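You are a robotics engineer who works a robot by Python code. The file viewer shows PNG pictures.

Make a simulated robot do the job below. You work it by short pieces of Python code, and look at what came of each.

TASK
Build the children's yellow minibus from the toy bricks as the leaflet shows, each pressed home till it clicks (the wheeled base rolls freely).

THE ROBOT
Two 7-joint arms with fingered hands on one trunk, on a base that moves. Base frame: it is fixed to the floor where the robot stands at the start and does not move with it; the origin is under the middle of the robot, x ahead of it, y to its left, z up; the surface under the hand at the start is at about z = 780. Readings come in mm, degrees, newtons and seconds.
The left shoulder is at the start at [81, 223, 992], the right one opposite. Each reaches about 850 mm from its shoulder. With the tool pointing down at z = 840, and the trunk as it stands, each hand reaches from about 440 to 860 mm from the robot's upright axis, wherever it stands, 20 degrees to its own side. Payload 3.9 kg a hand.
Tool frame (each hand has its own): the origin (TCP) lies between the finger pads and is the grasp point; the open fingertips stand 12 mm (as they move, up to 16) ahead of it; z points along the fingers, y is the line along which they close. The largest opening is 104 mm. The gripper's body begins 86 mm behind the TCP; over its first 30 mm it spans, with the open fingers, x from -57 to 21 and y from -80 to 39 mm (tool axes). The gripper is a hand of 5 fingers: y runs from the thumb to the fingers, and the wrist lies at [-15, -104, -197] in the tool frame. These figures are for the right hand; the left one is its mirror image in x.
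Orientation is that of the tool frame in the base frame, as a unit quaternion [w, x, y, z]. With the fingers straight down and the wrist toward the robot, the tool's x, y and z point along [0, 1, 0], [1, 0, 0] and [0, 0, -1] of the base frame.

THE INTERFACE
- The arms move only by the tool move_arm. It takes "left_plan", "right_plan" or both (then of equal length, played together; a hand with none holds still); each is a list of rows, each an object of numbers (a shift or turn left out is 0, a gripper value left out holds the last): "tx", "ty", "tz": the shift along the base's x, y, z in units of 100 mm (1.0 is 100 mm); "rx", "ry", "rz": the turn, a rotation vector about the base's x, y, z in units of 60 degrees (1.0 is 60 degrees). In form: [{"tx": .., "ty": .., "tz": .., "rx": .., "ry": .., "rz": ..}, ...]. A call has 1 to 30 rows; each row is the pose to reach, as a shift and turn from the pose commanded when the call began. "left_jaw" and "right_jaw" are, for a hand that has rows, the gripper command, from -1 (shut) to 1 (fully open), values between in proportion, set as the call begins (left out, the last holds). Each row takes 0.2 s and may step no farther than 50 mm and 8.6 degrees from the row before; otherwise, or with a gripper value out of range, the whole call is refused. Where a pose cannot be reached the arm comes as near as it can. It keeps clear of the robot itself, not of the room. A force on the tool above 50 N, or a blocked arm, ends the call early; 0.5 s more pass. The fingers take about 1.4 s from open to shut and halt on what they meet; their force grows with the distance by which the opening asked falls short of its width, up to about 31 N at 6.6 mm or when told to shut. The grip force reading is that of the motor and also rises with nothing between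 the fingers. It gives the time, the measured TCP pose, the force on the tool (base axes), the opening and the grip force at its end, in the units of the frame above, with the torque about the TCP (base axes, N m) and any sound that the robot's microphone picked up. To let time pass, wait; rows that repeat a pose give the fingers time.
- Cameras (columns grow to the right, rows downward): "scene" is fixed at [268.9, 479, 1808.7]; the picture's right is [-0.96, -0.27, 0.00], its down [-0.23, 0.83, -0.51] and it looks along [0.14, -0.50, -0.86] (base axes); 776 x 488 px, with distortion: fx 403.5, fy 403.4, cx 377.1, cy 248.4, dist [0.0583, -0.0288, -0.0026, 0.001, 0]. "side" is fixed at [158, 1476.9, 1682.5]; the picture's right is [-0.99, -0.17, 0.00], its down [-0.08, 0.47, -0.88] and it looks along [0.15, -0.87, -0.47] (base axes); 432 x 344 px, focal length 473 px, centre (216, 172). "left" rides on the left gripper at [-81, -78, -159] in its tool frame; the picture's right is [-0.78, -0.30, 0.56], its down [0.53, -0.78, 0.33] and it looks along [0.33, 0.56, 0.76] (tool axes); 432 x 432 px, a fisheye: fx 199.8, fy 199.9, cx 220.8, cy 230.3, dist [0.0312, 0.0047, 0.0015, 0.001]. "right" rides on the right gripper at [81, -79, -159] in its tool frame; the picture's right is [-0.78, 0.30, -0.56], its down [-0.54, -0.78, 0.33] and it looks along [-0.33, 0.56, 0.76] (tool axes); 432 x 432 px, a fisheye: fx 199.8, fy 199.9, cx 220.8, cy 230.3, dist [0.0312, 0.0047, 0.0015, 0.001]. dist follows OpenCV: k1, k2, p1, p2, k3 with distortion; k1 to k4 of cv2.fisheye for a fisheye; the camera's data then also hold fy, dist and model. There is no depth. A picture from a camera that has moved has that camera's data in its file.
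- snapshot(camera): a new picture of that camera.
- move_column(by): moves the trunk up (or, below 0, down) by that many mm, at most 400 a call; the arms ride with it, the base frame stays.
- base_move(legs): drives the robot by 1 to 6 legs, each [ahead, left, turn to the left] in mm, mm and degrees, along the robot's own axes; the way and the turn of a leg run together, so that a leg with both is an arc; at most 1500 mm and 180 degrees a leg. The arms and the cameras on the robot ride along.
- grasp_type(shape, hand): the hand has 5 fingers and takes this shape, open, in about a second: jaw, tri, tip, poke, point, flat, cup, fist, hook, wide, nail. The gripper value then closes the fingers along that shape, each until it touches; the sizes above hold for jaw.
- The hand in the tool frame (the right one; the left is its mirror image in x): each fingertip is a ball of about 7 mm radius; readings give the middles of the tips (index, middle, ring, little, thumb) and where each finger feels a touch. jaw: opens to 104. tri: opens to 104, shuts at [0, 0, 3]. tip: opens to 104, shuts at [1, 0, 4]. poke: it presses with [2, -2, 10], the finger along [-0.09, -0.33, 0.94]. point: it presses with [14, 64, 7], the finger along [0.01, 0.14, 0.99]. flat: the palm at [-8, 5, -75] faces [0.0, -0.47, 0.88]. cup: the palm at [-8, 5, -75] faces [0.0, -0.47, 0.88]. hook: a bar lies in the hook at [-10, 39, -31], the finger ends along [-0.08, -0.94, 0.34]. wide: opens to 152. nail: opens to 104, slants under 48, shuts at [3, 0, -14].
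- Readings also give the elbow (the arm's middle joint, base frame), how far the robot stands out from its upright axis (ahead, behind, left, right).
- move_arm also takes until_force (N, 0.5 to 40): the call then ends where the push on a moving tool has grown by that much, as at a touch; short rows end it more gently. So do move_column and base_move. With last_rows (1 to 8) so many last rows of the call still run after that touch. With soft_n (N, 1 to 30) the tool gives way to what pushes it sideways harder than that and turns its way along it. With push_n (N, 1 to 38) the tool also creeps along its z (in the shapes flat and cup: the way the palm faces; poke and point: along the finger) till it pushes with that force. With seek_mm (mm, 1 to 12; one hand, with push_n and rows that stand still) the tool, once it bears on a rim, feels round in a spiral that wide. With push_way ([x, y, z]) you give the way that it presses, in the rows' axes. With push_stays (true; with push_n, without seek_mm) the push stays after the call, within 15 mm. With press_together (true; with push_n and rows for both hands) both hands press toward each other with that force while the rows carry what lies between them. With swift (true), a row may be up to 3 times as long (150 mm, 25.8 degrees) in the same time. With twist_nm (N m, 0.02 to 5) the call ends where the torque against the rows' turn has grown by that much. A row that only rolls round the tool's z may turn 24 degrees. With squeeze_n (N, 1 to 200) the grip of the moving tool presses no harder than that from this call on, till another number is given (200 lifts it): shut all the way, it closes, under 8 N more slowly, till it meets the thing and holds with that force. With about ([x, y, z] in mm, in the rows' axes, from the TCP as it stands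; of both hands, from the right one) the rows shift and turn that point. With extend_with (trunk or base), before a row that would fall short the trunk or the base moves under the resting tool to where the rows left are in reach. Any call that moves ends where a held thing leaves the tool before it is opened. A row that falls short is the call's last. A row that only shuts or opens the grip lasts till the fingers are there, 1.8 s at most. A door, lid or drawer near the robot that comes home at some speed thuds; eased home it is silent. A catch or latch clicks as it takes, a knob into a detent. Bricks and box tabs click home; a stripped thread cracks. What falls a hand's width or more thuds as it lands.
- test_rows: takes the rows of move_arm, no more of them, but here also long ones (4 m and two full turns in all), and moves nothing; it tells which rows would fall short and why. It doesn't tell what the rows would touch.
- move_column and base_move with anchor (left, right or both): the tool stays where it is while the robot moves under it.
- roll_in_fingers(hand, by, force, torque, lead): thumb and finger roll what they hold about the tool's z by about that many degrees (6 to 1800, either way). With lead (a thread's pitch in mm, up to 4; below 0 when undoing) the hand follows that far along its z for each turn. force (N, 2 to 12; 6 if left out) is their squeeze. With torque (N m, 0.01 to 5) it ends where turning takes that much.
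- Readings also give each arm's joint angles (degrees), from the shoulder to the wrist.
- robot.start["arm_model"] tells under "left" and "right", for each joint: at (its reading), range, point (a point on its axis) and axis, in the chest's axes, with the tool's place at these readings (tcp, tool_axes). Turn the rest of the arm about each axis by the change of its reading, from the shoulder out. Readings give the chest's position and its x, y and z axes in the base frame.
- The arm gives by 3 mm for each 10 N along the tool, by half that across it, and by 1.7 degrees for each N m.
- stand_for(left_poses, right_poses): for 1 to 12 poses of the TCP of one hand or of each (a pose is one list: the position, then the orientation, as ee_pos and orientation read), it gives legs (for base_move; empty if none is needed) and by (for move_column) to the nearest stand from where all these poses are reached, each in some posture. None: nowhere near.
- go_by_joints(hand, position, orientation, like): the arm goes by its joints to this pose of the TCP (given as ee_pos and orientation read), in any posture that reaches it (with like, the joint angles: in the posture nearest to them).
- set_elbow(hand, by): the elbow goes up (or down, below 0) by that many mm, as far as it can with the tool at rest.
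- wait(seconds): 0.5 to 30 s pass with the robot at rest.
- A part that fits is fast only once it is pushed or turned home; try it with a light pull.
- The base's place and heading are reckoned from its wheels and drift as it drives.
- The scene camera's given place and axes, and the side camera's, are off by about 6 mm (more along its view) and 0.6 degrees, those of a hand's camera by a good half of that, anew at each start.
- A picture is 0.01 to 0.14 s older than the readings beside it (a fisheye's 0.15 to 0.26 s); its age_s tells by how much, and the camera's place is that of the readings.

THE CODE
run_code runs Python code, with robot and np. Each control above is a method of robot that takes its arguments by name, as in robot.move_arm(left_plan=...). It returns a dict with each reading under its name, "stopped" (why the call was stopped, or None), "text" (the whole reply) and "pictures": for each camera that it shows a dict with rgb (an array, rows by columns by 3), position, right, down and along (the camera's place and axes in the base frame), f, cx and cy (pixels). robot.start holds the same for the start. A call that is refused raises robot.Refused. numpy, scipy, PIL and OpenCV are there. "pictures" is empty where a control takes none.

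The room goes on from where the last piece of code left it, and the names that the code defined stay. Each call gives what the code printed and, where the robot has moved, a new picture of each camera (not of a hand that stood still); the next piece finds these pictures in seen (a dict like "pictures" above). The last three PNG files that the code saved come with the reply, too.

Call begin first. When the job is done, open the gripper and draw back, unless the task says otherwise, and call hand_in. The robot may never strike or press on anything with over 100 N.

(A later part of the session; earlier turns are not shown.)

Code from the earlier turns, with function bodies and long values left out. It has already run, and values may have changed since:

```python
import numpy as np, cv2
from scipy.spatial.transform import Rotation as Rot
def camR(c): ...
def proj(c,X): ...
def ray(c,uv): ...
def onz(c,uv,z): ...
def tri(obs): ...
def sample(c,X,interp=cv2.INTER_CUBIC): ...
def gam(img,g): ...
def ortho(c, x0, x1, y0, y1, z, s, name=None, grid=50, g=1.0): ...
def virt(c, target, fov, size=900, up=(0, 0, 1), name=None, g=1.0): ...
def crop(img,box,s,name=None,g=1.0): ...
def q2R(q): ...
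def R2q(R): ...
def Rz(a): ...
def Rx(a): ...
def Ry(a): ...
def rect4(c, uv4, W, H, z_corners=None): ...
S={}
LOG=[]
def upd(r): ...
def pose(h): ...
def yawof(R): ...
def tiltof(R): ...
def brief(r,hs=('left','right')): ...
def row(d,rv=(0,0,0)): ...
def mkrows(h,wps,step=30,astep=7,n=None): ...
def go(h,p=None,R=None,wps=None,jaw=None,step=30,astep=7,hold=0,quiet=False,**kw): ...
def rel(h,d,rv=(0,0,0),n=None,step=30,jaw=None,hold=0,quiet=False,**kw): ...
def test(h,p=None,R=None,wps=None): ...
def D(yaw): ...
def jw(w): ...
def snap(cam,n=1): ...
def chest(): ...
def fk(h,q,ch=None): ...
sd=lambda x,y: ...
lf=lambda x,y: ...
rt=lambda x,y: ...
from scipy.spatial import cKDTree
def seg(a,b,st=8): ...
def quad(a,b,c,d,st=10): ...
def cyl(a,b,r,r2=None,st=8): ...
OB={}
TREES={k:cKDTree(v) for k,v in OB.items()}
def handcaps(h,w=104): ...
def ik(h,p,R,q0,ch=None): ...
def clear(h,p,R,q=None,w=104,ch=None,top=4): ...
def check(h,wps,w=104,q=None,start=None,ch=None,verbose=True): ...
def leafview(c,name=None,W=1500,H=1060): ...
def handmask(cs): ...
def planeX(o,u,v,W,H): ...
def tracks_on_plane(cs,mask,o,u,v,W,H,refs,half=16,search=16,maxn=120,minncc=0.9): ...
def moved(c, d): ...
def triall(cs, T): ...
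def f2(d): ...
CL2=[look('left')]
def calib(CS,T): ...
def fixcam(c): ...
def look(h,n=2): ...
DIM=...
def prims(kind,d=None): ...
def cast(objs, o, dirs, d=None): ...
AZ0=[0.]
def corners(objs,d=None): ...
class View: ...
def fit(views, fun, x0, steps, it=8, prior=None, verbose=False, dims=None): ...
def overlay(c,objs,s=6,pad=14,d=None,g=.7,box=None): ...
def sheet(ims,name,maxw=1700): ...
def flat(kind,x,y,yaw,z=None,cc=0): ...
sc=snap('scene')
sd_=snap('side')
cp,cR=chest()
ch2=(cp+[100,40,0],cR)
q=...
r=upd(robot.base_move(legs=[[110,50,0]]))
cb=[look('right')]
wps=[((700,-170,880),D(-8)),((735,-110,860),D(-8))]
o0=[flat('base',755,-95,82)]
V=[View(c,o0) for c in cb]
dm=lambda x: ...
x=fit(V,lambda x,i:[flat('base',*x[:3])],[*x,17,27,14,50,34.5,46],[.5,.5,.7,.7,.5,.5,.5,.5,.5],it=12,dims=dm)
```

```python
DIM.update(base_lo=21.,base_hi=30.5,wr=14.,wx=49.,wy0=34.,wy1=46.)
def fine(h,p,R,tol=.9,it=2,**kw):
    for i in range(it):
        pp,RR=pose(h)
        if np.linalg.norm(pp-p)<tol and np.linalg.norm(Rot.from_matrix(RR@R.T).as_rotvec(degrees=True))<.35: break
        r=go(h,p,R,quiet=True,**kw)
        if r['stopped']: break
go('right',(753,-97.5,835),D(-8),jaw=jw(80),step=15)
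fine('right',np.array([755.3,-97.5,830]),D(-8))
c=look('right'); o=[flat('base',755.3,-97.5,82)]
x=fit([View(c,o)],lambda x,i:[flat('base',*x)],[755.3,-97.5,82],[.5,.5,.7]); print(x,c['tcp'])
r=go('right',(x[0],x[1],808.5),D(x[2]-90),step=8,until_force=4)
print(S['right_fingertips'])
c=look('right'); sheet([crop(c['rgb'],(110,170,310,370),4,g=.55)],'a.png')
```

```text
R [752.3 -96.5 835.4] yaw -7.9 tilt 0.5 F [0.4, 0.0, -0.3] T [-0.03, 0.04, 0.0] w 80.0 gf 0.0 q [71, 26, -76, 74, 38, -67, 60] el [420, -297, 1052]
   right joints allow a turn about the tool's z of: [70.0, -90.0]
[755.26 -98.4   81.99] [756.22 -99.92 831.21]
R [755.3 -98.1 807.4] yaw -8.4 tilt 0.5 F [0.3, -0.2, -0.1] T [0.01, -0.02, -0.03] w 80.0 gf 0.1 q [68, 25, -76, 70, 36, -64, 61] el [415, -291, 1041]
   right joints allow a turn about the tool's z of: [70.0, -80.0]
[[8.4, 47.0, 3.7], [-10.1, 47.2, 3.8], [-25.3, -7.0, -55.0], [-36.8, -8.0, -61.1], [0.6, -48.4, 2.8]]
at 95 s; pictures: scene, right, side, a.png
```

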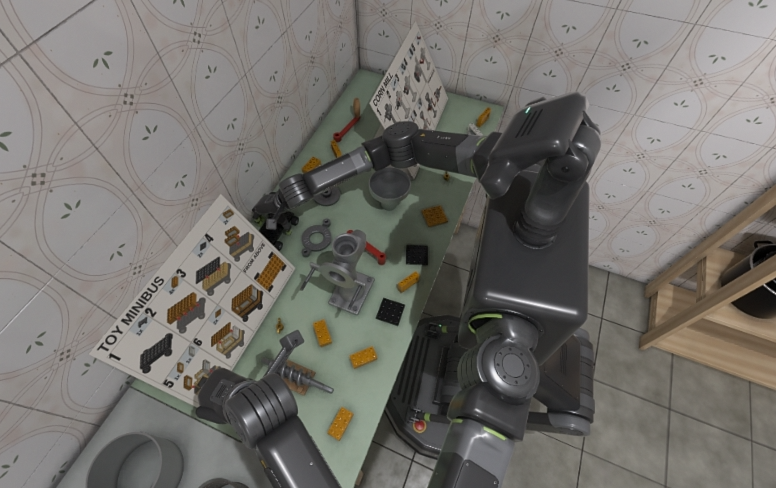

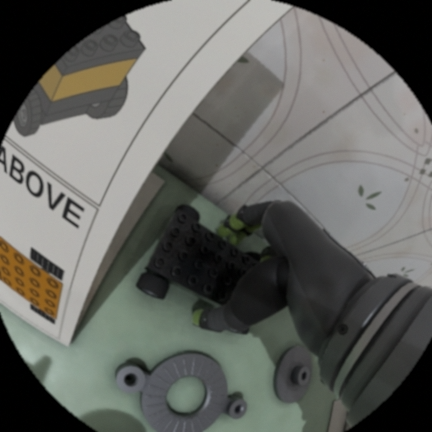

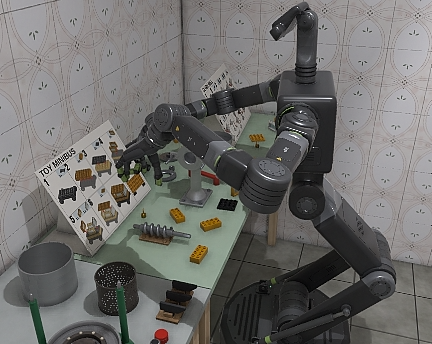

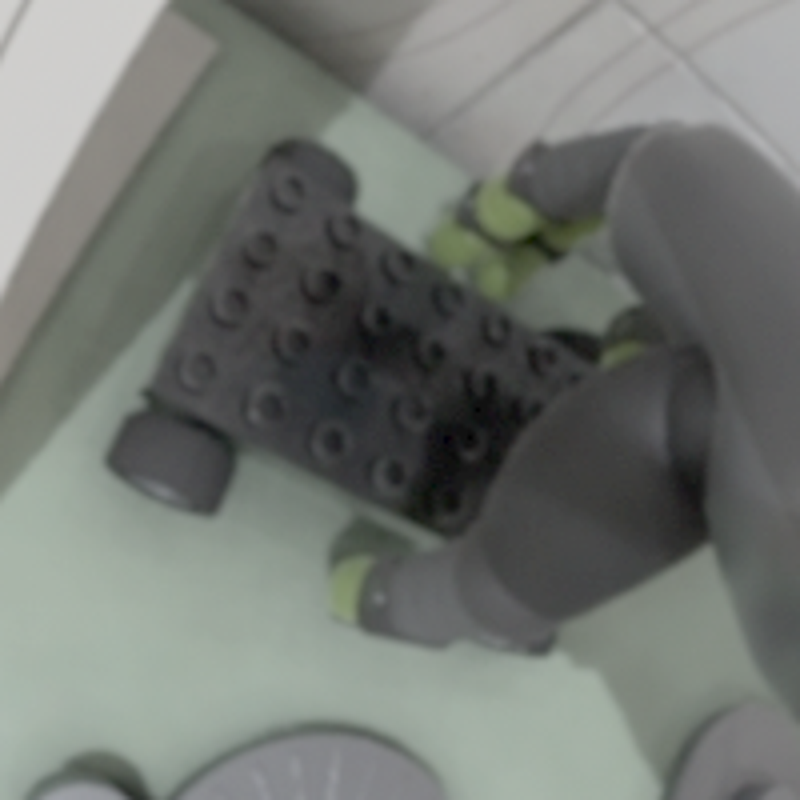

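```python
r=rel('right',(0,0,0),n=1,jaw=-1,squeeze_n=15); print(S['right_fingertips'])
r=rel('right',(0,0,0),n=2,quiet=True)
c1=look('right')
r=rel('right',(-4,0,30),step=8); print(S['right_fingertips'])
c2=look('right')
sheet([crop(c['rgb'],(110,170,310,370),3.5,g=.55) for c in(c1,c2)],'a.png')
```

```text
R [755.5 -98.2 807.8] yaw -8.5 tilt 0.5 F [0.4, 0.4, 0.2] T [-0.02, 0.0, 0.0] w 61.7 gf 13.0 q [68, 25, -76, 70, 36, -64, 61] el [415, -291, 1041]
   left_mean force [-0.08, 0.05, -0.13]
   right_mean force [0.06, -0.23, 0.19]
   right_touch [[8.1, 30.8, 4.7], [-8.7, 31.6, 4.4], None, None, [0.3, -32.2, 2.7]]
   right joints allow a turn about the tool's z of: [70.0, -80.0]
[[8.0, 37.3, 4.3], [-8.8, 37.9, 4.2], [-25.3, -7.0, -55.0], [-36.8, -8.0, -61.1], [-0.3, -38.3, 3.3]]
R [752.4 -97.  839. ] yaw -8.4 tilt 0.5 F [0.3, 0.4, -0.7] T [0.0, 0.02, -0.01] w 57.3 gf 14.6 q [70, 26, -75, 74, 38, -68, 61] el [418, -302, 1052]
   right_touch [[7.8, 32.0, 3.9], [-8.9, 31.9, 3.8], None, None, [0.2, -31.3, 3.2]]
   right joints allow a turn about the tool's z of: [70.0, -90.0]
[[8.0, 37.3, 4.3], [-9.8, 37.1, 4.4], [-25.6, -4.8, -66.0], [-37.0, -5.3, -70.9], [-0.6, -36.3, 3.4]]
at 100 s; pictures: scene, right, side, a.png
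```

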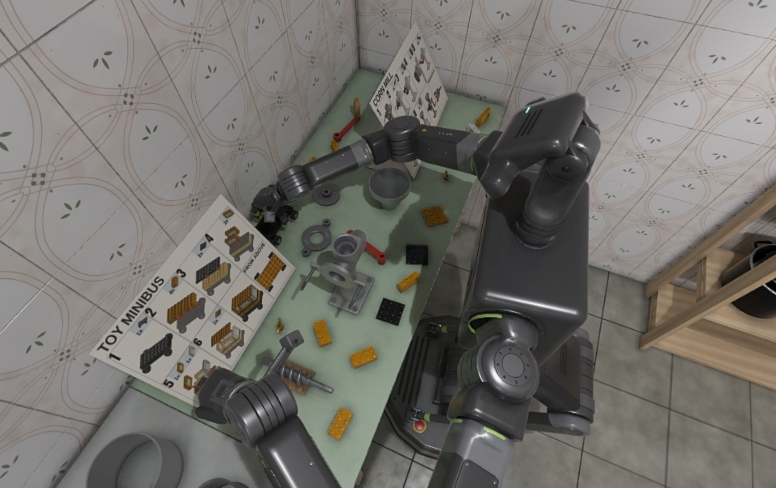

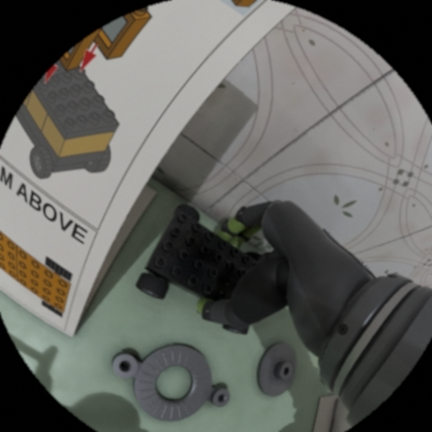

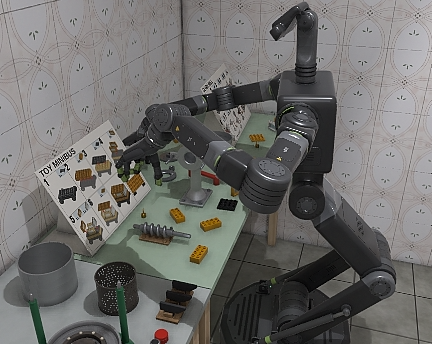

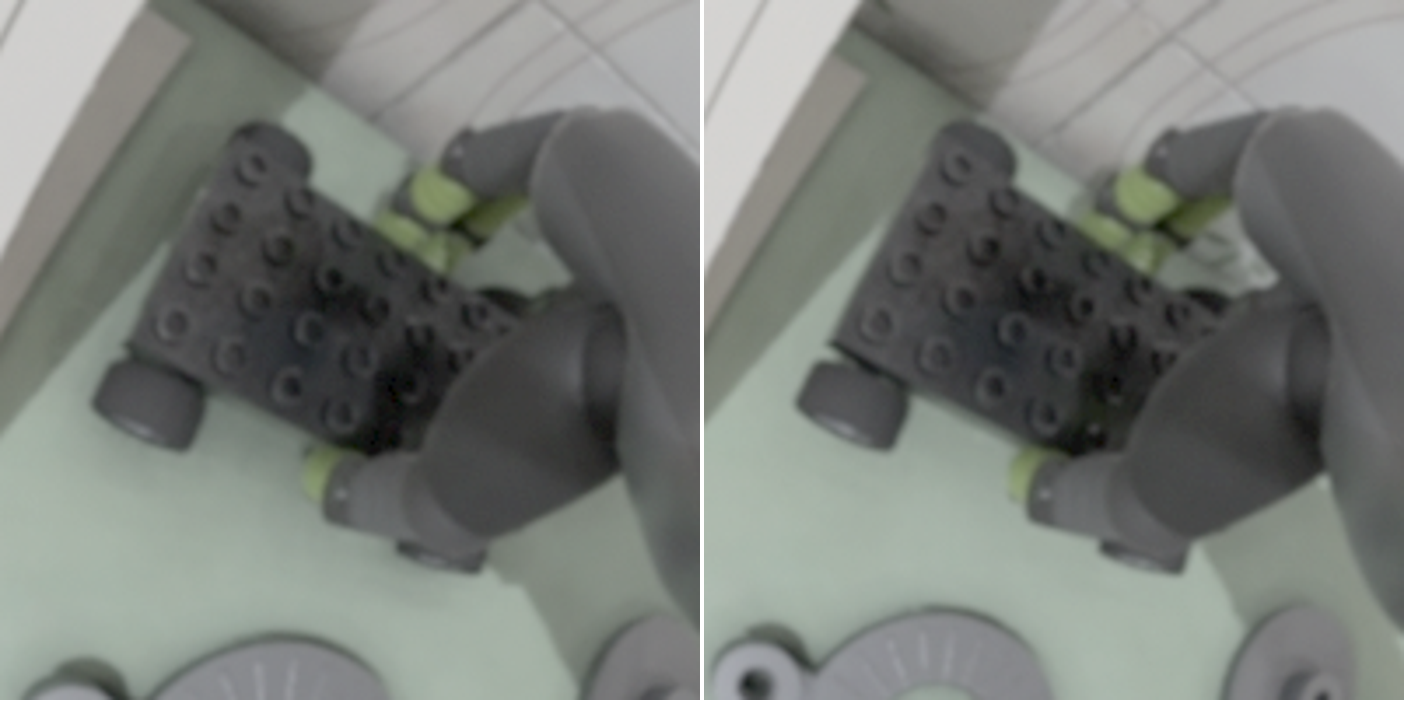

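```python
wps=[((735,-110,880),None),((690,-135,980),None),((560,-160,1110),None)]
check('right',wps,w=64)
go('right',wps=wps,step=25)
go('left',(540,290,1110),D(-8))
r=upd(robot.base_move(legs=[[-200,0,0],[15,300,-8]])); brief(r); print(S['robot x, y, heading'],S['chest position'])
```

```text
to [ 735. -110.  880.] err 0 q [72, 31, -73, 82, 40, -73, 61] el [411, -322, 1067] [('wall', ('mid', 48)), ('ring', ('thumb', 73)), ('busleaf', ('palm', 77))]
to [ 690. -135.  980.] err 0 q [79, 40, -69, 97, 48, -85, 60] el [396, -364, 1108] [('wall', ('idx', 69)), ('busleaf', ('palm', 97)), ('millleaf', ('upper', 105))]
to [ 560. -160. 1110.] err 0 q [91, 51, -58, 121, 67, -106, 67] el [358, -412, 1167] [('wall', ('idx', 120)), ('millleaf', ('upper', 125)), ('mill', ('thumb', 136))]
R [ 557.9 -161.  1110. ] yaw -8.5 tilt 0.5 F [-0.2, 0.1, -0.4] T [0.01, 0.02, -0.01] w 57.3 gf 15.4 q [96, 52, -63, 121, 70, -104, 69] el [355, -420, 1179]
   right_touch [[8.0, 32.0, 4.6], [-9.2, 32.1, 3.8], None, None, [-0.1, -30.8, 3.3]]
   right joints allow a turn about the tool's z of: [130.0, -210.0]
L [ 541.6  292.  1108.1] yaw -8.0 tilt 0.2 F [0.4, 0.8, 0.4] T [-0.03, 0.0, 0.02] w 85.6 gf 0.0 q [110, 65, -80, 123, 82, -84, 50] el [283, 562, 1211]
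   right_touch [[8.3, 32.5, 4.5], [-8.5, 32.0, 4.0], None, None, [0.7, -30.9, 3.1]]
   left joints allow a turn about the tool's z of: [200.0, -150.0]
L [ 406.7  522.1 1107.5] yaw -16.6 tilt 0.3 F [0.4, 0.0, -0.2] T [0.01, -0.02, -0.02] w 85.6 gf 0.0 q [110, 65, -80, 123, 82, -84, 50] el [193, 830, 1209]
R [ 354.6   72.2 1110.3] yaw -17.1 tilt 0.3 F [0.2, 0.4, -0.7] T [0.01, 0.0, 0.02] w 57.4 gf 15.0 q [95, 52, -63, 121, 69, -104, 69] el [115, -153, 1180]
   right_touch [[8.5, 32.0, 4.2], [-8.3, 32.9, 5.0], None, None, [-1.5, -29.8, 2.5]]
[-50.7, 347.8, -8.6] [-68.3, 350.9, 1162.7]
at 109 s; pictures: scene, right, left, side
```

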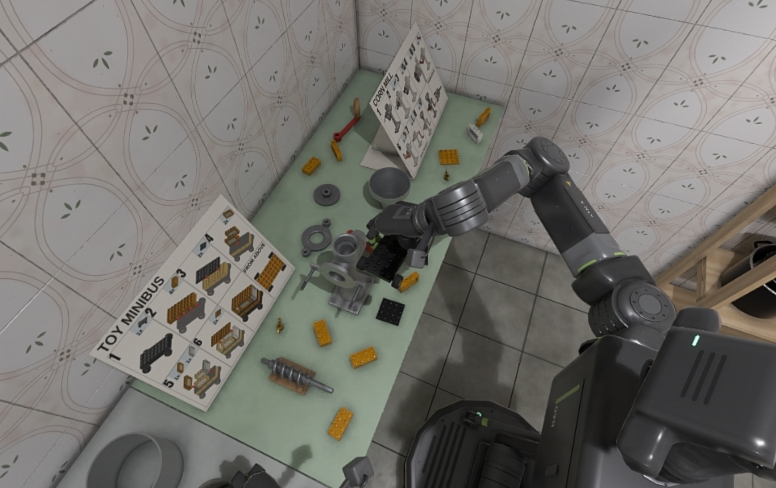

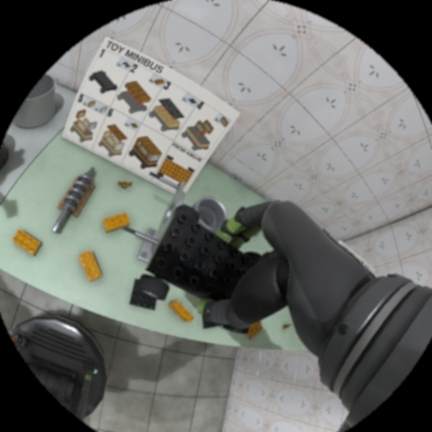

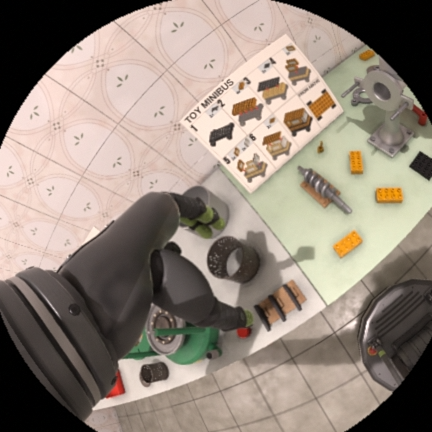

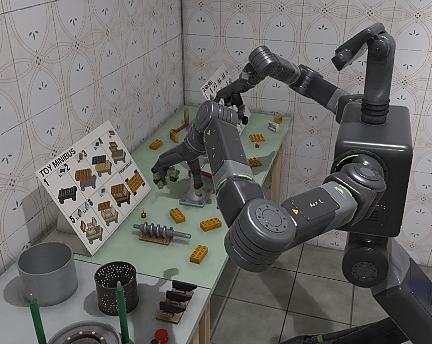

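```python
CT_Y=np.array([[1.6,-1.6,0],[0,1.1,-1.1],[.1,.15,.05]],np.float32)
_V0=View
class View(_V0):
    def __init__(s,c,objs,ct=None,**kw):
        _V0.__init__(s,c,objs,**kw)
        if ct is not None: s.I=s.I@ct.T
def fitflat(kind,cs,x0,z=None,ct=CT_Y,extra=(),freez=False,show=None,it=12,s=4):
    AZ0[0]=np.radians(x0[2]); z=DIM['zt'] if z is None else z
    o0=[flat(kind,*x0,z)]; V=[View(c,o0,ct=ct) for c in cs]
    if freez: x=fit(V,lambda x,i:[flat(kind,*x)]+list(extra),[*x0,z],[.5,.5,.8,.5],it=it); o=[flat(kind,*x)]
    else: x=fit(V,lambda x,i:[flat(kind,*x,z)]+list(extra),x0,[.5,.5,.8],it=it); o=[flat(kind,*x,z)]
    print(kind,x,'sd',fit.sd,'rms %.2f'%fit.rms)
    if show: sheet([overlay(c,o,s=s,pad=8,g=.8 if ct is not None else .5) for c in cs],show)
    return x
wps=[((420,440,1000),D(-50)),((400,400,900),D(-103))]
check('left',wps+[((395,368,795),D(-103))],w=84); print(test('left',wps=wps+[((395,368,795),D(-103))]))
go('left',wps=wps)
ca=[look('left')]
ortho(ca[0],290,560,130,520,798,2.4,'a.png')
```

```text
to [ 420.  440. 1000.] err 0 q [95, 58, -86, 117, 81, -60, 21] el [233, 801, 1169] [('other', ('ring', 165)), ('auger', ('idx', 184)), ('mill', ('idx', 230))]
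to [400. 400. 900.] err 0 q [79, 46, -83, 98, 108, -63, -50] el [270, 750, 1107] [('auger', ('ring', 80)), ('other', ('thumb', 102)), ('mill', ('ring', 170))]
to [395. 368. 795.] err 0 q [70, 39, -87, 90, 102, -53, -54] el [276, 717, 1058] [('auger', ('lit', -3)), ('other', ('thumb', 96)), ('mill', ('lit', 164))]
every row is in reach
left fingertips at the last pose, as now bent (base frame): [[374.0, 323.0, 792.0], [392.0, 319.0, 792.0], [420.0, 370.0, 852.0], [431.0, 368.0, 858.0], [405.0, 417.0, 792.0]]
L [398.8 401.1 901.1] yaw -103.3 tilt 0.4 F [0.3, -0.2, -0.1] T [0.03, -0.05, 0.0] w 85.6 gf 0.1 q [80, 47, -84, 99, 109, -62, -51] el [268, 750, 1113]
   right_touch [[9.3, 32.3, 4.1], [-8.6, 31.8, 5.0], None, None, [0.8, -31.0, 2.9]]
   left joints allow a turn about the tool's z of: [140.0, -190.0]
at 113 s; pictures: scene, left, side, a.png
```

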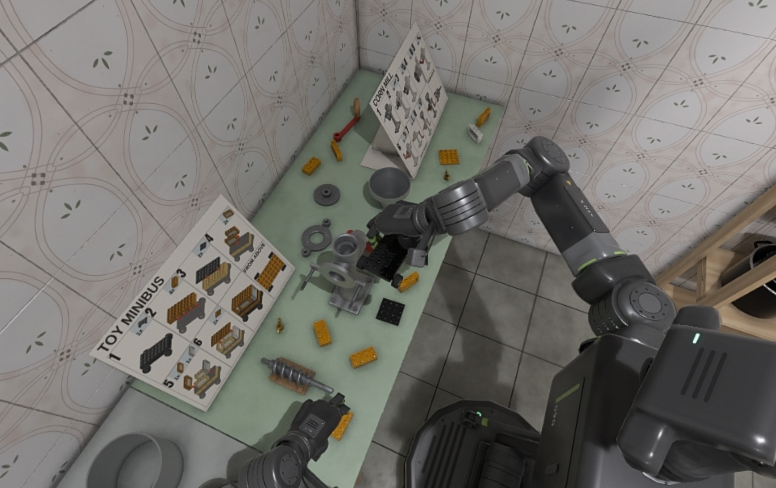

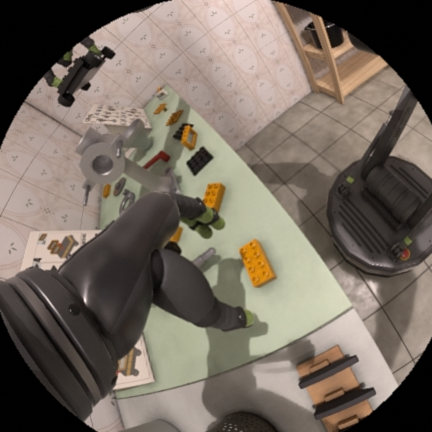

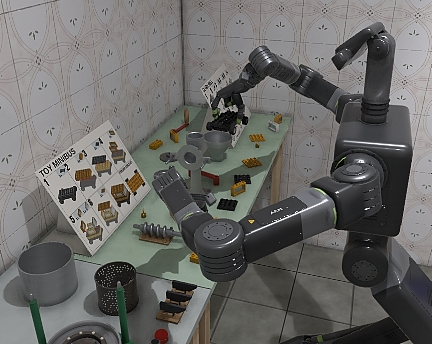

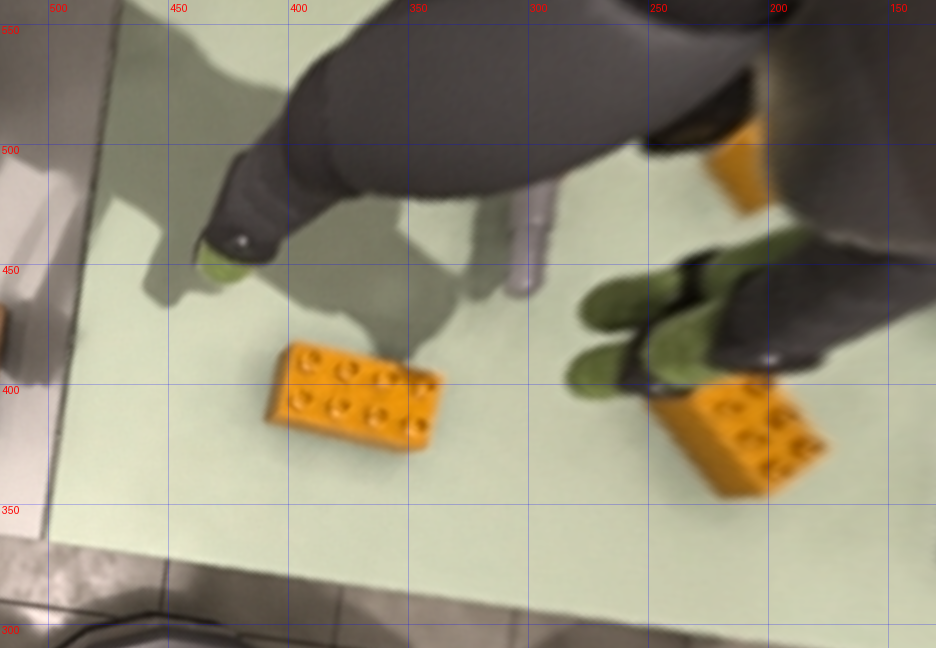

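```python
def handcaps(h,w=104):
    m=1 if h=='right' else -1; t=w/2+7
    C=[((9,t,4),(9,t*.5+33,-55),9),((-9,t,4),(-10,t*.5+33,-55),9),((-25,-7,-53),(-30,35,-55),10),((-37,-8,-58),(-48,30,-60),10),
       ((0,-t,2),(0,-t*.5-25,-40),10),((0,-t*.5-25,-40),(0,-45,-100),20),((-17,15,-85),(-15,-50,-130),42),((-15,-50,-130),(-15,-104,-197),50),
       ((81,-79,-159),(88,-92,-178),24),((81,-90,-170),(20,-100,-190),14)]
    return [(np.array(a,float)*[m,1,1],np.array(b,float)*[m,1,1],r) for a,b,r in C]
go('left',(420,380,850),D(-103),quiet=True); ca.append(look('left'))
go('left',(397,372,825),D(-103),quiet=True); ca.append(look('left'))
x=fitflat('brick',ca,[395,371,77],freez=True)
V=[View(c,[flat('brick',*x)],ct=CT_Y) for c in ca]
dm=lambda x:{**DIM,'pitch':x[4],'hb':x[5],'sr':x[6],'sh':x[7]}
x2=fit(V,lambda x,i:[flat('brick',*x[:4])],[*x,16,19.2,4.7,4.4],[.5,.5,1,.5,.2,.5,.3,.5],it=10,dims=dm); print(x2,fit.sd,fit.rms)
sheet([overlay(c,[flat('brick',*x)],s=6,pad=8,g=1) for c in ca],'a.png')
fine('left',np.array([x[0],x[1],812]),D(x[2]-180))
r=rel('left',(0,0,-30),n=20,until_force=2)
r=upd(robot.wait(seconds=.6)); brief(r,['left']); print(S['left_fingertips'])
```

```text
brick [395.49 370.04  76.99 778.46] sd [0.06 0.11 0.1  0.19] rms 1.35
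[395.64 369.65  76.93 780.6   16.08  16.3    4.32   1.99] [0.06 0.11 0.1  0.37 0.03 0.32 0.08 0.32] 1.324177795172084
L [395.2 370.2 792.4] yaw -103.1 tilt 0.5 F [0.6, 0.1, 1.0] T [-0.05, -0.04, 0.03] w 85.6 gf 0.0 q [70, 40, -88, 90, 103, -52, -56] el [274, 716, 1062]
   left_touch [None, [12.5, 50.0, 13.0], None, None, None]
   right_touch [[8.8, 31.6, 4.9], [-9.4, 31.2, 4.2], None, None, [0.7, -32.5, 3.4]]
  STOPPED: stopped in row 16 (left hand): the force on the tool changed by as much as was asked; the commanded pose now lies on the row's line, as far along as the tool got
   left joints allow a turn about the tool's z of: [140.0, -190.0] | stopped in row 16 (left hand): the force on the tool changed by as much as was asked; the commanded pose now lies on the row's line, as far along as the tool got
L [396.2 370.9 792.4] yaw -103.1 tilt 0.3 F [0.0, 0.3, -0.1] T [0.02, 0.02, 0.03] w 84.7 gf 0.0 q [70, 40, -88, 90, 103, -52, -56] el [274, 716, 1062]
   left_mean force [0.17, 0.26, 0.34]
   right_mean force [-0.08, -0.16, -0.76]
   right_touch [[7.2, 32.2, 3.9], [-9.0, 31.9, 3.9], None, None, [-0.2, -31.2, 2.8]]
[[-8.8, 49.5, 3.5], [8.2, 49.2, 2.8], [25.8, -7.1, -56.3], [35.7, -7.9, -61.9], [0.7, -49.2, 2.5]]
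at 122 s; pictures: scene, left, side, a.png
```

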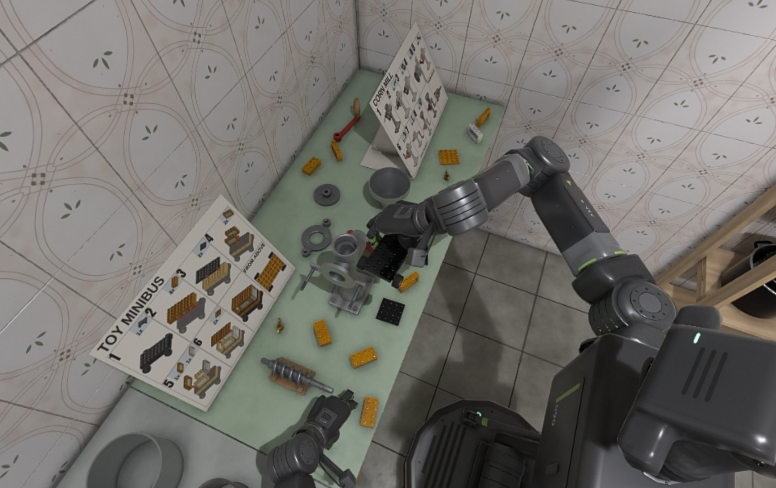

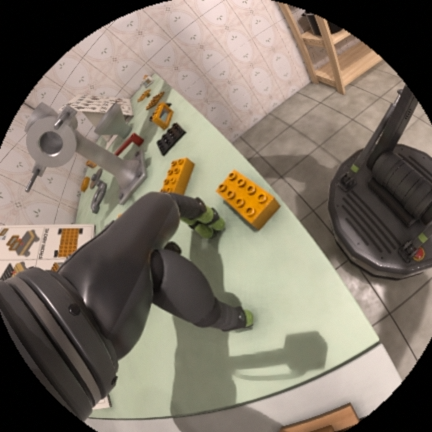

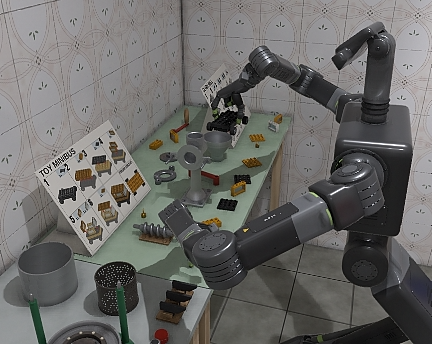

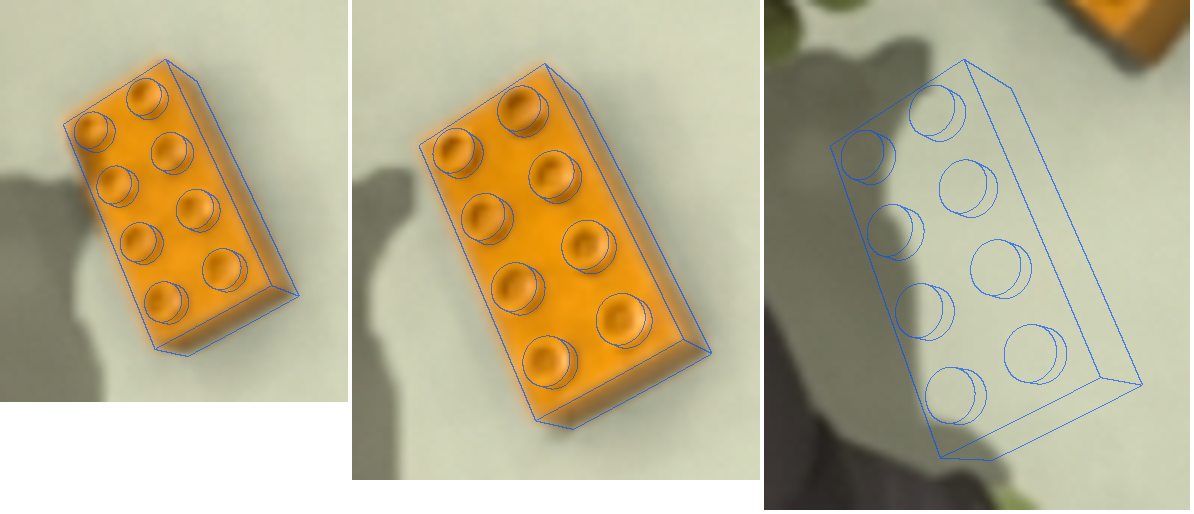

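```python
for c in ca: print(c['tcp'],yawof(c['R']),tiltof(c['R']),c['position'],c['age_s'])
cn=look('left')
sheet([c['rgb'] for c in ca+[cn]],'a.png',maxw=1800)
sheet([ortho(c,280,480,260,460,798,2) for c in ca+[cn]],'b.png',maxw=1800)
```

```text
[398.29 401.71 900.76] -103.1752085749319 0.41646717404444544 [ 339.59  493.53 1053.37] 0.19
[418.77 380.05 851.71] -103.110697332179 0.19221479200395267 [ 360.43  470.26 1005.42] 0.201
[395.36 371.61 824.45] -103.19602810196245 0.1885028926062693 [337.3  462.04 978.14] 0.179
at 122 s; pictures: scene, side, a.png, b.png
```

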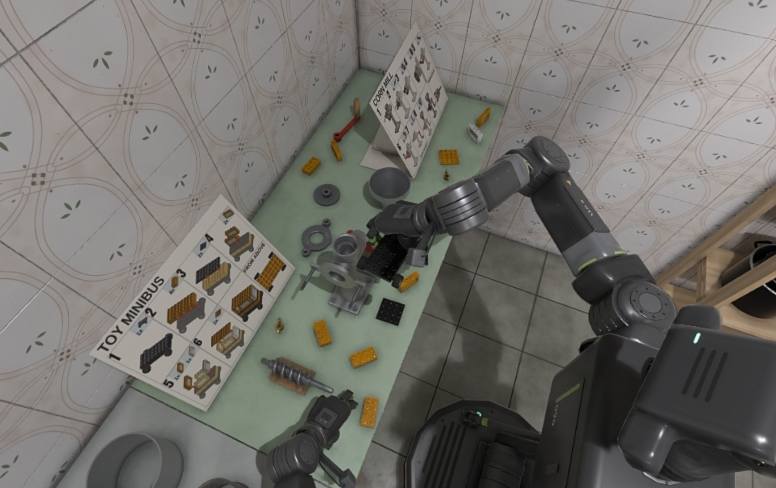

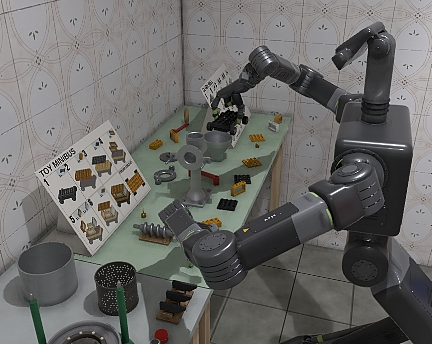

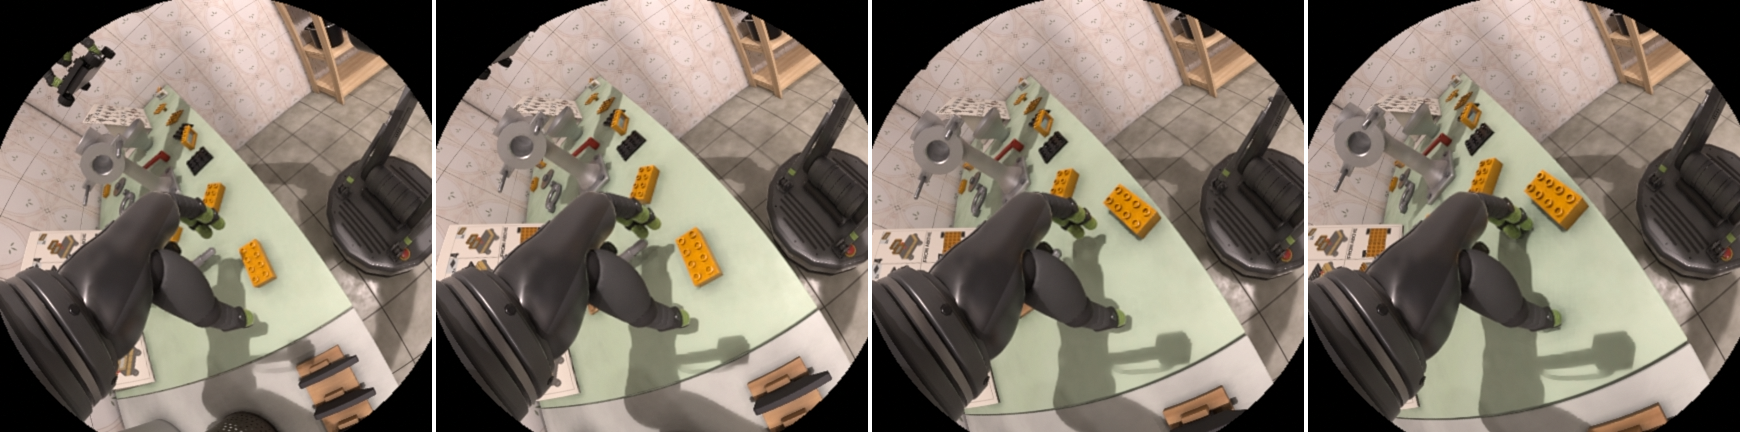

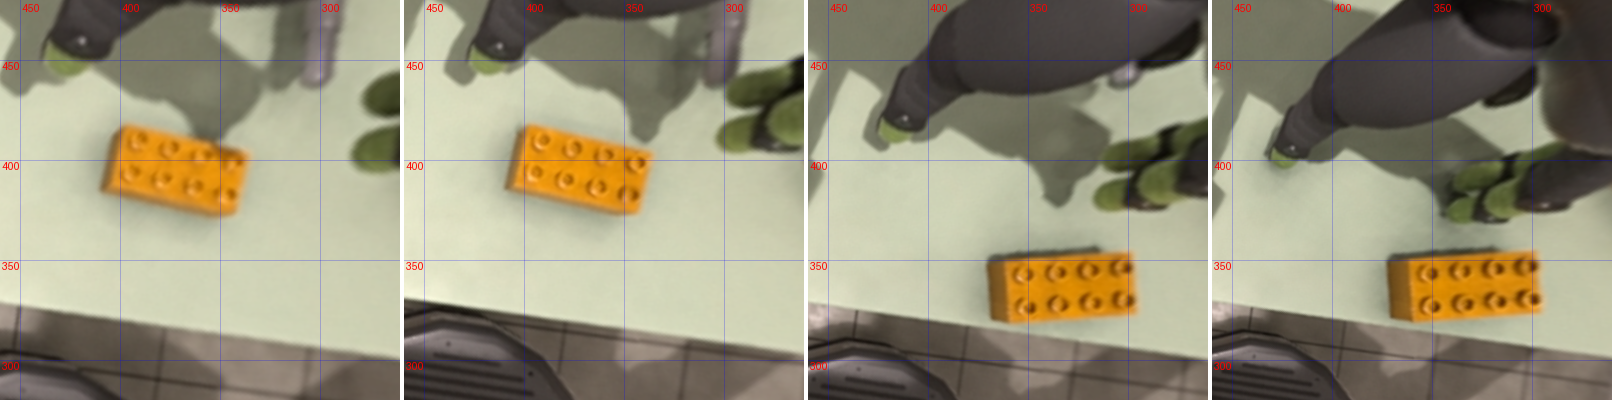

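```python
def upd(r):
    for k in [k for k in S if k.endswith(('_touch','mean force'))]: del S[k]
    for k,v in r.items():
        if k not in('pictures',): S[k]=v
    LOG.append({k:v for k,v in r.items() if k!='pictures'})
    return r
def brief(r,hs=('left','right')):
    extra=[l for l in r['text'].split('\n') if not l.startswith(('left_','right_','time_s','trunk travel','robot x','stands out','chest ','left joints allow','right joints allow'))]
    for h in hs:
        p,R=pose(h)
        print(h[0].upper(),p,'yaw %.1f tilt %.1f'%(yawof(R),tiltof(R)),'F',r.get(h+'_mean force',S[h+'_force']),'T',S[h+'_ft_torque'],'w',S[h+'_grip_width'],'gf',S[h+'_gripper_force'],'q',np.round(S[h+'_joint angles']).astype(int).tolist(),'el',np.round(S[h+'_elbow']).astype(int).tolist(),('touch '+str(r[h+'_touch'])) if h+'_touch' in r else '')
    known=set(robot.start.keys())
    for k,v in r.items():
        if k not in known and k.startswith(('left_','right_')) and not k.endswith(('_touch','mean force')): print('  ',k,v)
    if r['stopped'] and r['stopped'] not in ' '.join(extra): print('  STOPPED:',r['stopped'])
    if extra: print('  ',' | '.join(extra))
rel('left',(0,0,45),step=7)
ca=[cn,look('left')]
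x=fitflat('brick',ca,[337,330,93],freez=True)
go('left',(x[0],x[1],838),D(x[2]-180),step=10,astep=4)
ca.append(look('left'))
x=fitflat('brick',ca,x[:3],freez=True,show='a.png',s=5)
for c in ca: fitflat('brick',[c],x[:3],freez=True)
```

```text
L [395.4 370.6 836. ] yaw -103.0 tilt 0.3 F [-0.9, 0.0, 0.0] T [-0.01, -0.02, 0.0] w 85.6 gf 0.0 q [73, 41, -86, 94, 103, -56, -51] el [277, 725, 1080] 
brick [337.23 328.54  94.2  778.47] sd [0.03 0.11 0.08 0.14] rms 1.90
L [337.5 327.6 838.6] yaw -86.1 tilt 0.3 F [0.0, -0.1, -0.3] T [-0.01, 0.04, 0.03] w 85.6 gf 0.0 q [75, 41, -92, 112, 76, -46, -7] el [282, 724, 1084] 
brick [337.26 328.88  94.15 778.84] sd [0.03 0.06 0.07 0.08] rms 1.90
brick [336.84 327.93  94.04 777.79] sd [0.04 0.15 0.09 0.17] rms 1.87
brick [337.78 328.16  94.29 777.79] sd [0.04 0.16 0.11 0.24] rms 1.77
brick [337.6  328.96  94.05 778.12] sd [0.12 0.11 0.15 0.27] rms 1.84
at 127 s; pictures: scene, left, side, a.png
```

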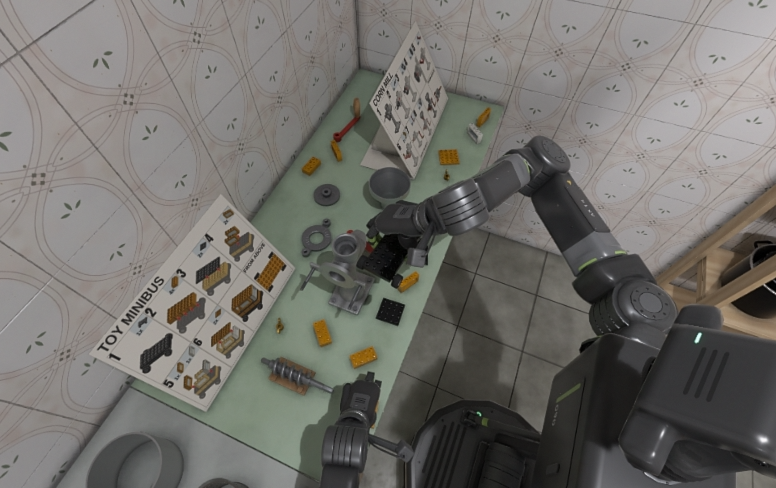

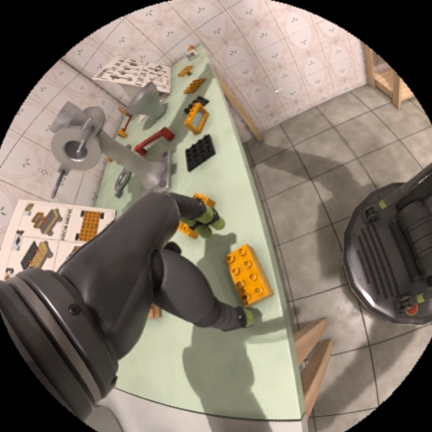

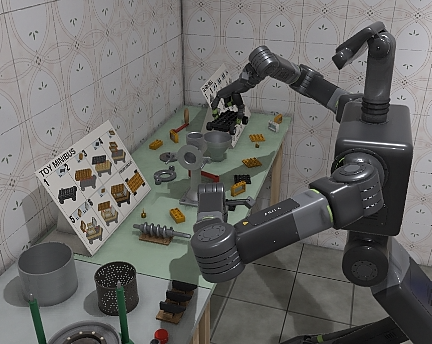

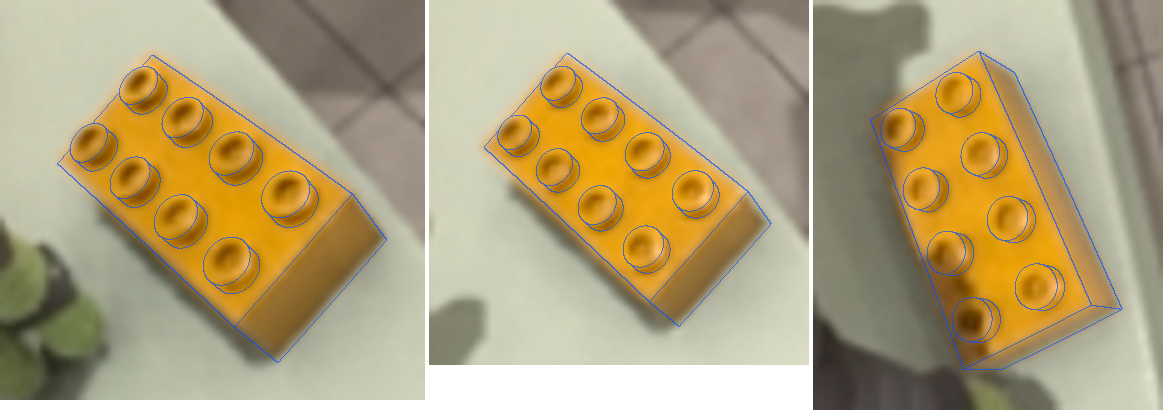

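```python
DIM['zt']=778.7
def hold_fit(h,cs,kind,R0,t0,ct=CT_Y,sig=(1.5,1.5,1.0,1.5,1.5,2),show=None,mask=None,s=5,quiet=False):
    # part pose in the tool frame
    def obj(x,c):
        Rl=Rot.from_rotvec(x[3:],degrees=True).as_matrix()@R0
        return [(kind,0,c['R']@Rl,c['tcp']+c['R']@x[:3])]
    x0=np.r_[t0,0,0,0]; o=obj(x0,cs[0])[0]; AZ0[0]=np.arctan2(o[2][1,0],o[2][0,0])
    V=[View(c,obj(x0,c),ct=ct,mask=mask) for c in cs]
    x=fit(V,lambda x,i:obj(x,cs[i]),x0,[.4,.4,.5,1,1,.8],it=12,prior=(x0,sig))
    Rl=Rot.from_rotvec(x[3:],degrees=True).as_matrix()@R0
    if not quiet: print('in hand t',x[:3],'up',Rl[:,2]*57.3,'x axis angle %.2f'%np.degrees(np.arctan2(Rl[1,0],Rl[0,0])),'sd',fit.sd,'rms %.2f'%fit.rms)
    if show: sheet([overlay(c,obj(x,c),s=s,pad=10,g=.9 if ct is not None else .5) for c in cs],show)
    return Rl,x[:3]
xA=x
fine('left',np.array([xA[0],xA[1],815]),D(xA[2]-180),step=6)
r=go('left',(xA[0],xA[1],795.5),D(xA[2]-180),step=5,until_force=3)
c=look('left'); x=fitflat('brick',[c],xA[:3],show='a.png'); print(c['tcp'],yawof(c['R']))
```

```text
L [337.5 327.9 795.3] yaw -85.6 tilt 0.2 F [0.1, 0.5, -1.3] T [0.02, -0.02, -0.01] w 85.6 gf 0.1 q [71, 40, -95, 108, 73, -41, -8] el [275, 719, 1067] 
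brick [337.19 329.26  94.36] sd [0.07 0.09 0.18] rms 1.94
[337.25 327.87 795.37] -85.66290719803155
at 131 s; pictures: scene, left, side, a.png
```

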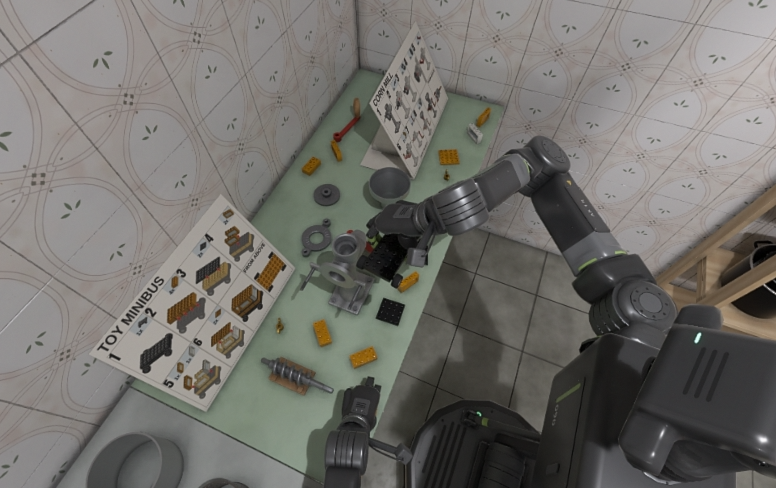

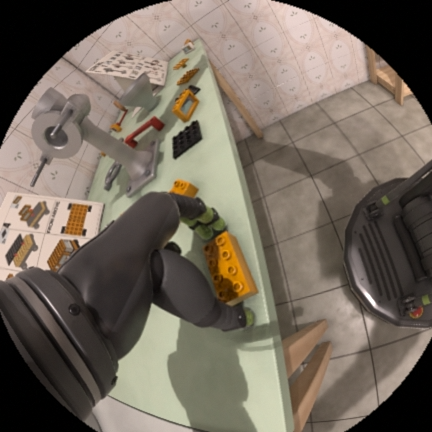

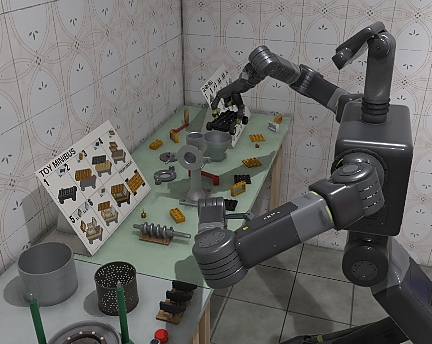

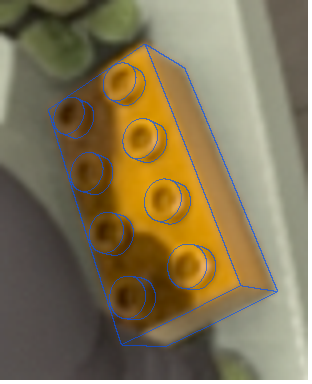

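```python
rel('left',(0,0,0),n=1,jaw=jw(69),quiet=True)
r=rel('left',(0,0,0),n=1,jaw=-1,squeeze_n=25)
r=rel('left',(0,0,0),n=4)
c1=look('left')
R0=c1['R'].T@Rz(xA[2]); t0=c1['R'].T@(np.array([xA[0],xA[1],DIM['zt']])-c1['tcp']); print(t0)
hold_fit('left',[c1],'brick',R0,t0)
r=rel('left',(0,0,40),step=8)
c2=look('left'); hold_fit('left',[c2],'brick',R0,t0)
go('left',(390,480,900),D(-45),step=20,astep=5)
c3=look('left'); HR,Ht=hold_fit('left',[c3],'brick',R0,t0)
HR,Ht=hold_fit('left',[c2,c3],'brick',R0,t0,show='a.png',s=6)
```

```text
L [337.3 327.9 795.5] yaw -85.6 tilt 0.2 F [0.17, 0.32, 0.11] T [0.0, -0.05, -0.02] w 59.1 gf 25.1 q [71, 40, -95, 108, 73, -41, -8] el [275, 719, 1067] touch [[-9.5, 32.0, 3.9], [10.1, 32.1, 4.0], None, None, [-0.5, -30.4, 3.0]]
L [337.3 327.9 795.4] yaw -85.6 tilt 0.2 F [0.01, 0.2, 0.07] T [0.02, -0.02, 0.02] w 52.9 gf 25.1 q [71, 40, -95, 108, 73, -41, -8] el [275, 719, 1067] touch [[-8.2, 31.9, 4.2], [9.0, 32.0, 3.5], None, None, [-0.1, -31.7, 3.5]]
[ 0.2  -0.91 16.73]
in hand t [ 1.17 -0.05 18.05] up [ -0.58  -1.22 -57.28] x axis angle -89.78 sd [0.19 0.22 0.31 0.35 0.38 0.24] rms 2.03
L [338.1 328.7 835.9] yaw -85.6 tilt 0.2 F [-0.6, 0.5, -0.4] T [-0.01, 0.01, 0.03] w 52.1 gf 24.6 q [74, 41, -92, 112, 76, -45, -6] el [279, 728, 1083] touch [[-8.8, 31.8, 3.4], [9.2, 32.2, 4.4], None, None, [1.3, -31.8, 2.4]]
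in hand t [ 1.6  -0.04 18.68] up [ -0.4   -1.51 -57.28] x axis angle -87.76 sd [0.17 0.21 0.3  0.36 0.44 0.23] rms 2.10
L [386.8 481.6 899.7] yaw -45.6 tilt 0.1 F [0.1, 0.9, 0.5] T [-0.01, 0.01, 0.04] w 51.8 gf 24.8 q [77, 68, -86, 125, 63, -51, 27] el [184, 837, 1128] touch [[-8.9, 32.1, 3.8], [8.6, 31.7, 4.1], None, None, [-1.8, -31.6, 2.9]]
in hand t [ 0.49 -0.35 18.57] up [  0.08  -0.79 -57.29] x axis angle -89.77 sd [0.2  0.21 0.32 0.36 0.38 0.25] rms 2.02
in hand t [ 1.25  0.05 18.94] up [ -0.68  -1.47 -57.28] x axis angle -88.75 sd [0.16 0.18 0.27 0.27 0.33 0.19] rms 2.10
at 140 s; pictures: scene, left, side, a.png
```

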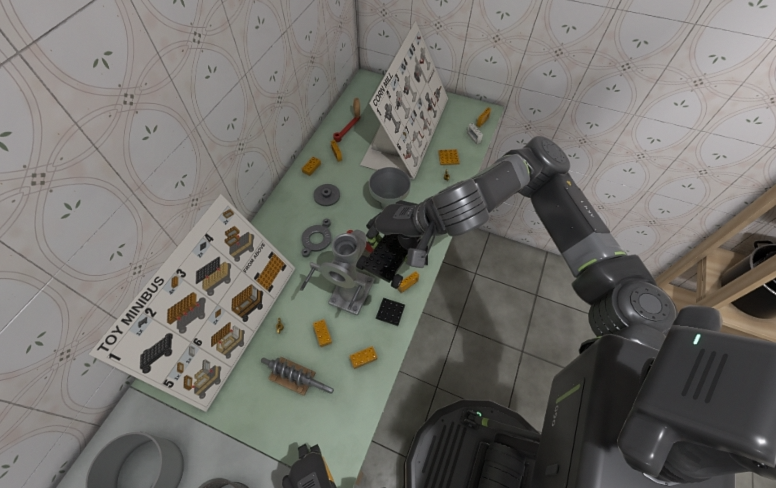

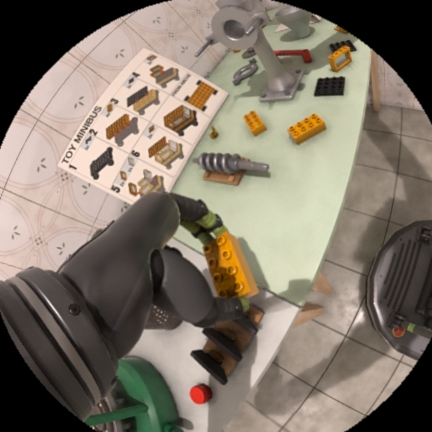

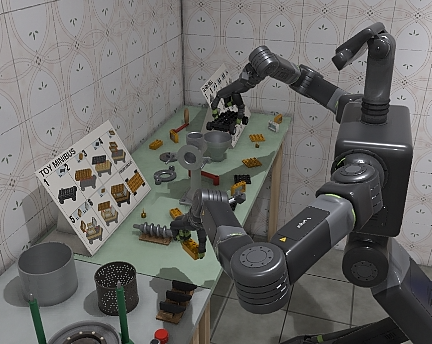

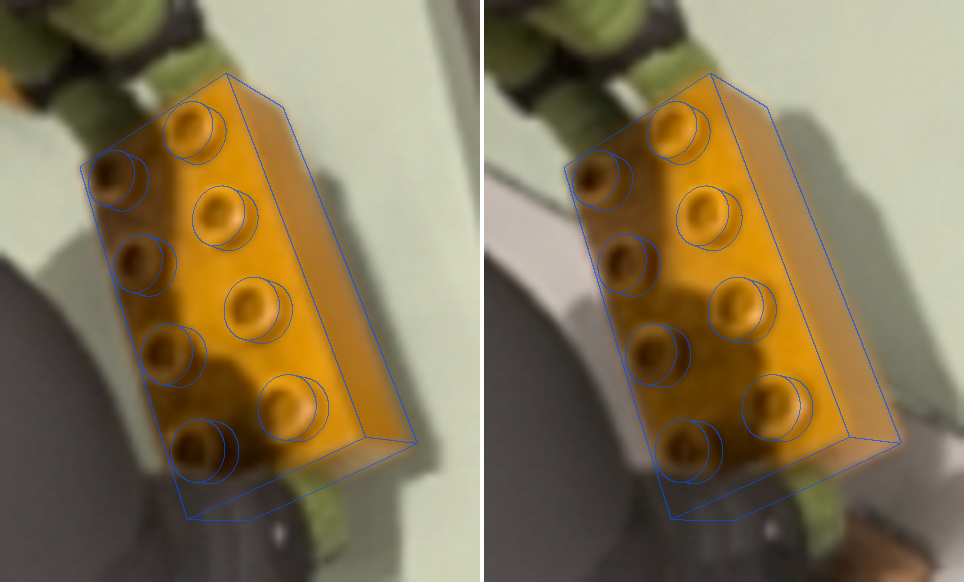

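```python
sd_=snap('side'); c3_=c3
for top,bot in[((120,286),(125,343)),((33,298),(41,343))]:
    for z in(950,1000,1050): print(top,z,onz(sd_,np.array(top,float),z))
print('green base',onz(c3,np.array([150,400.]),800),'red',onz(c3,np.array([202,394.]),820),'blade',onz(c3,np.array([225,340.]),850))
a=[CL2[0],CL2[-1],CL2[-2]]
sheet([crop(c['rgb'],(60,300,260,432),2.8) for c in a],'a.png')
```

```text
(120, 286) 950 [510.98 706.06 950.  ]
(120, 286) 1000 [ 486.89  758.68 1000.  ]
(120, 286) 1050 [ 462.79  811.3  1050.  ]
(33, 298) 950 [685.45 774.98 950.  ]
(33, 298) 1000 [ 649.44  822.89 1000.  ]
(33, 298) 1050 [ 613.44  870.8  1050.  ]
green base [511.69 789.86 800.  ] red [401.84 669.95 820.  ] blade [384.97 562.93 850.  ]
at 140 s; pictures: a.png
```

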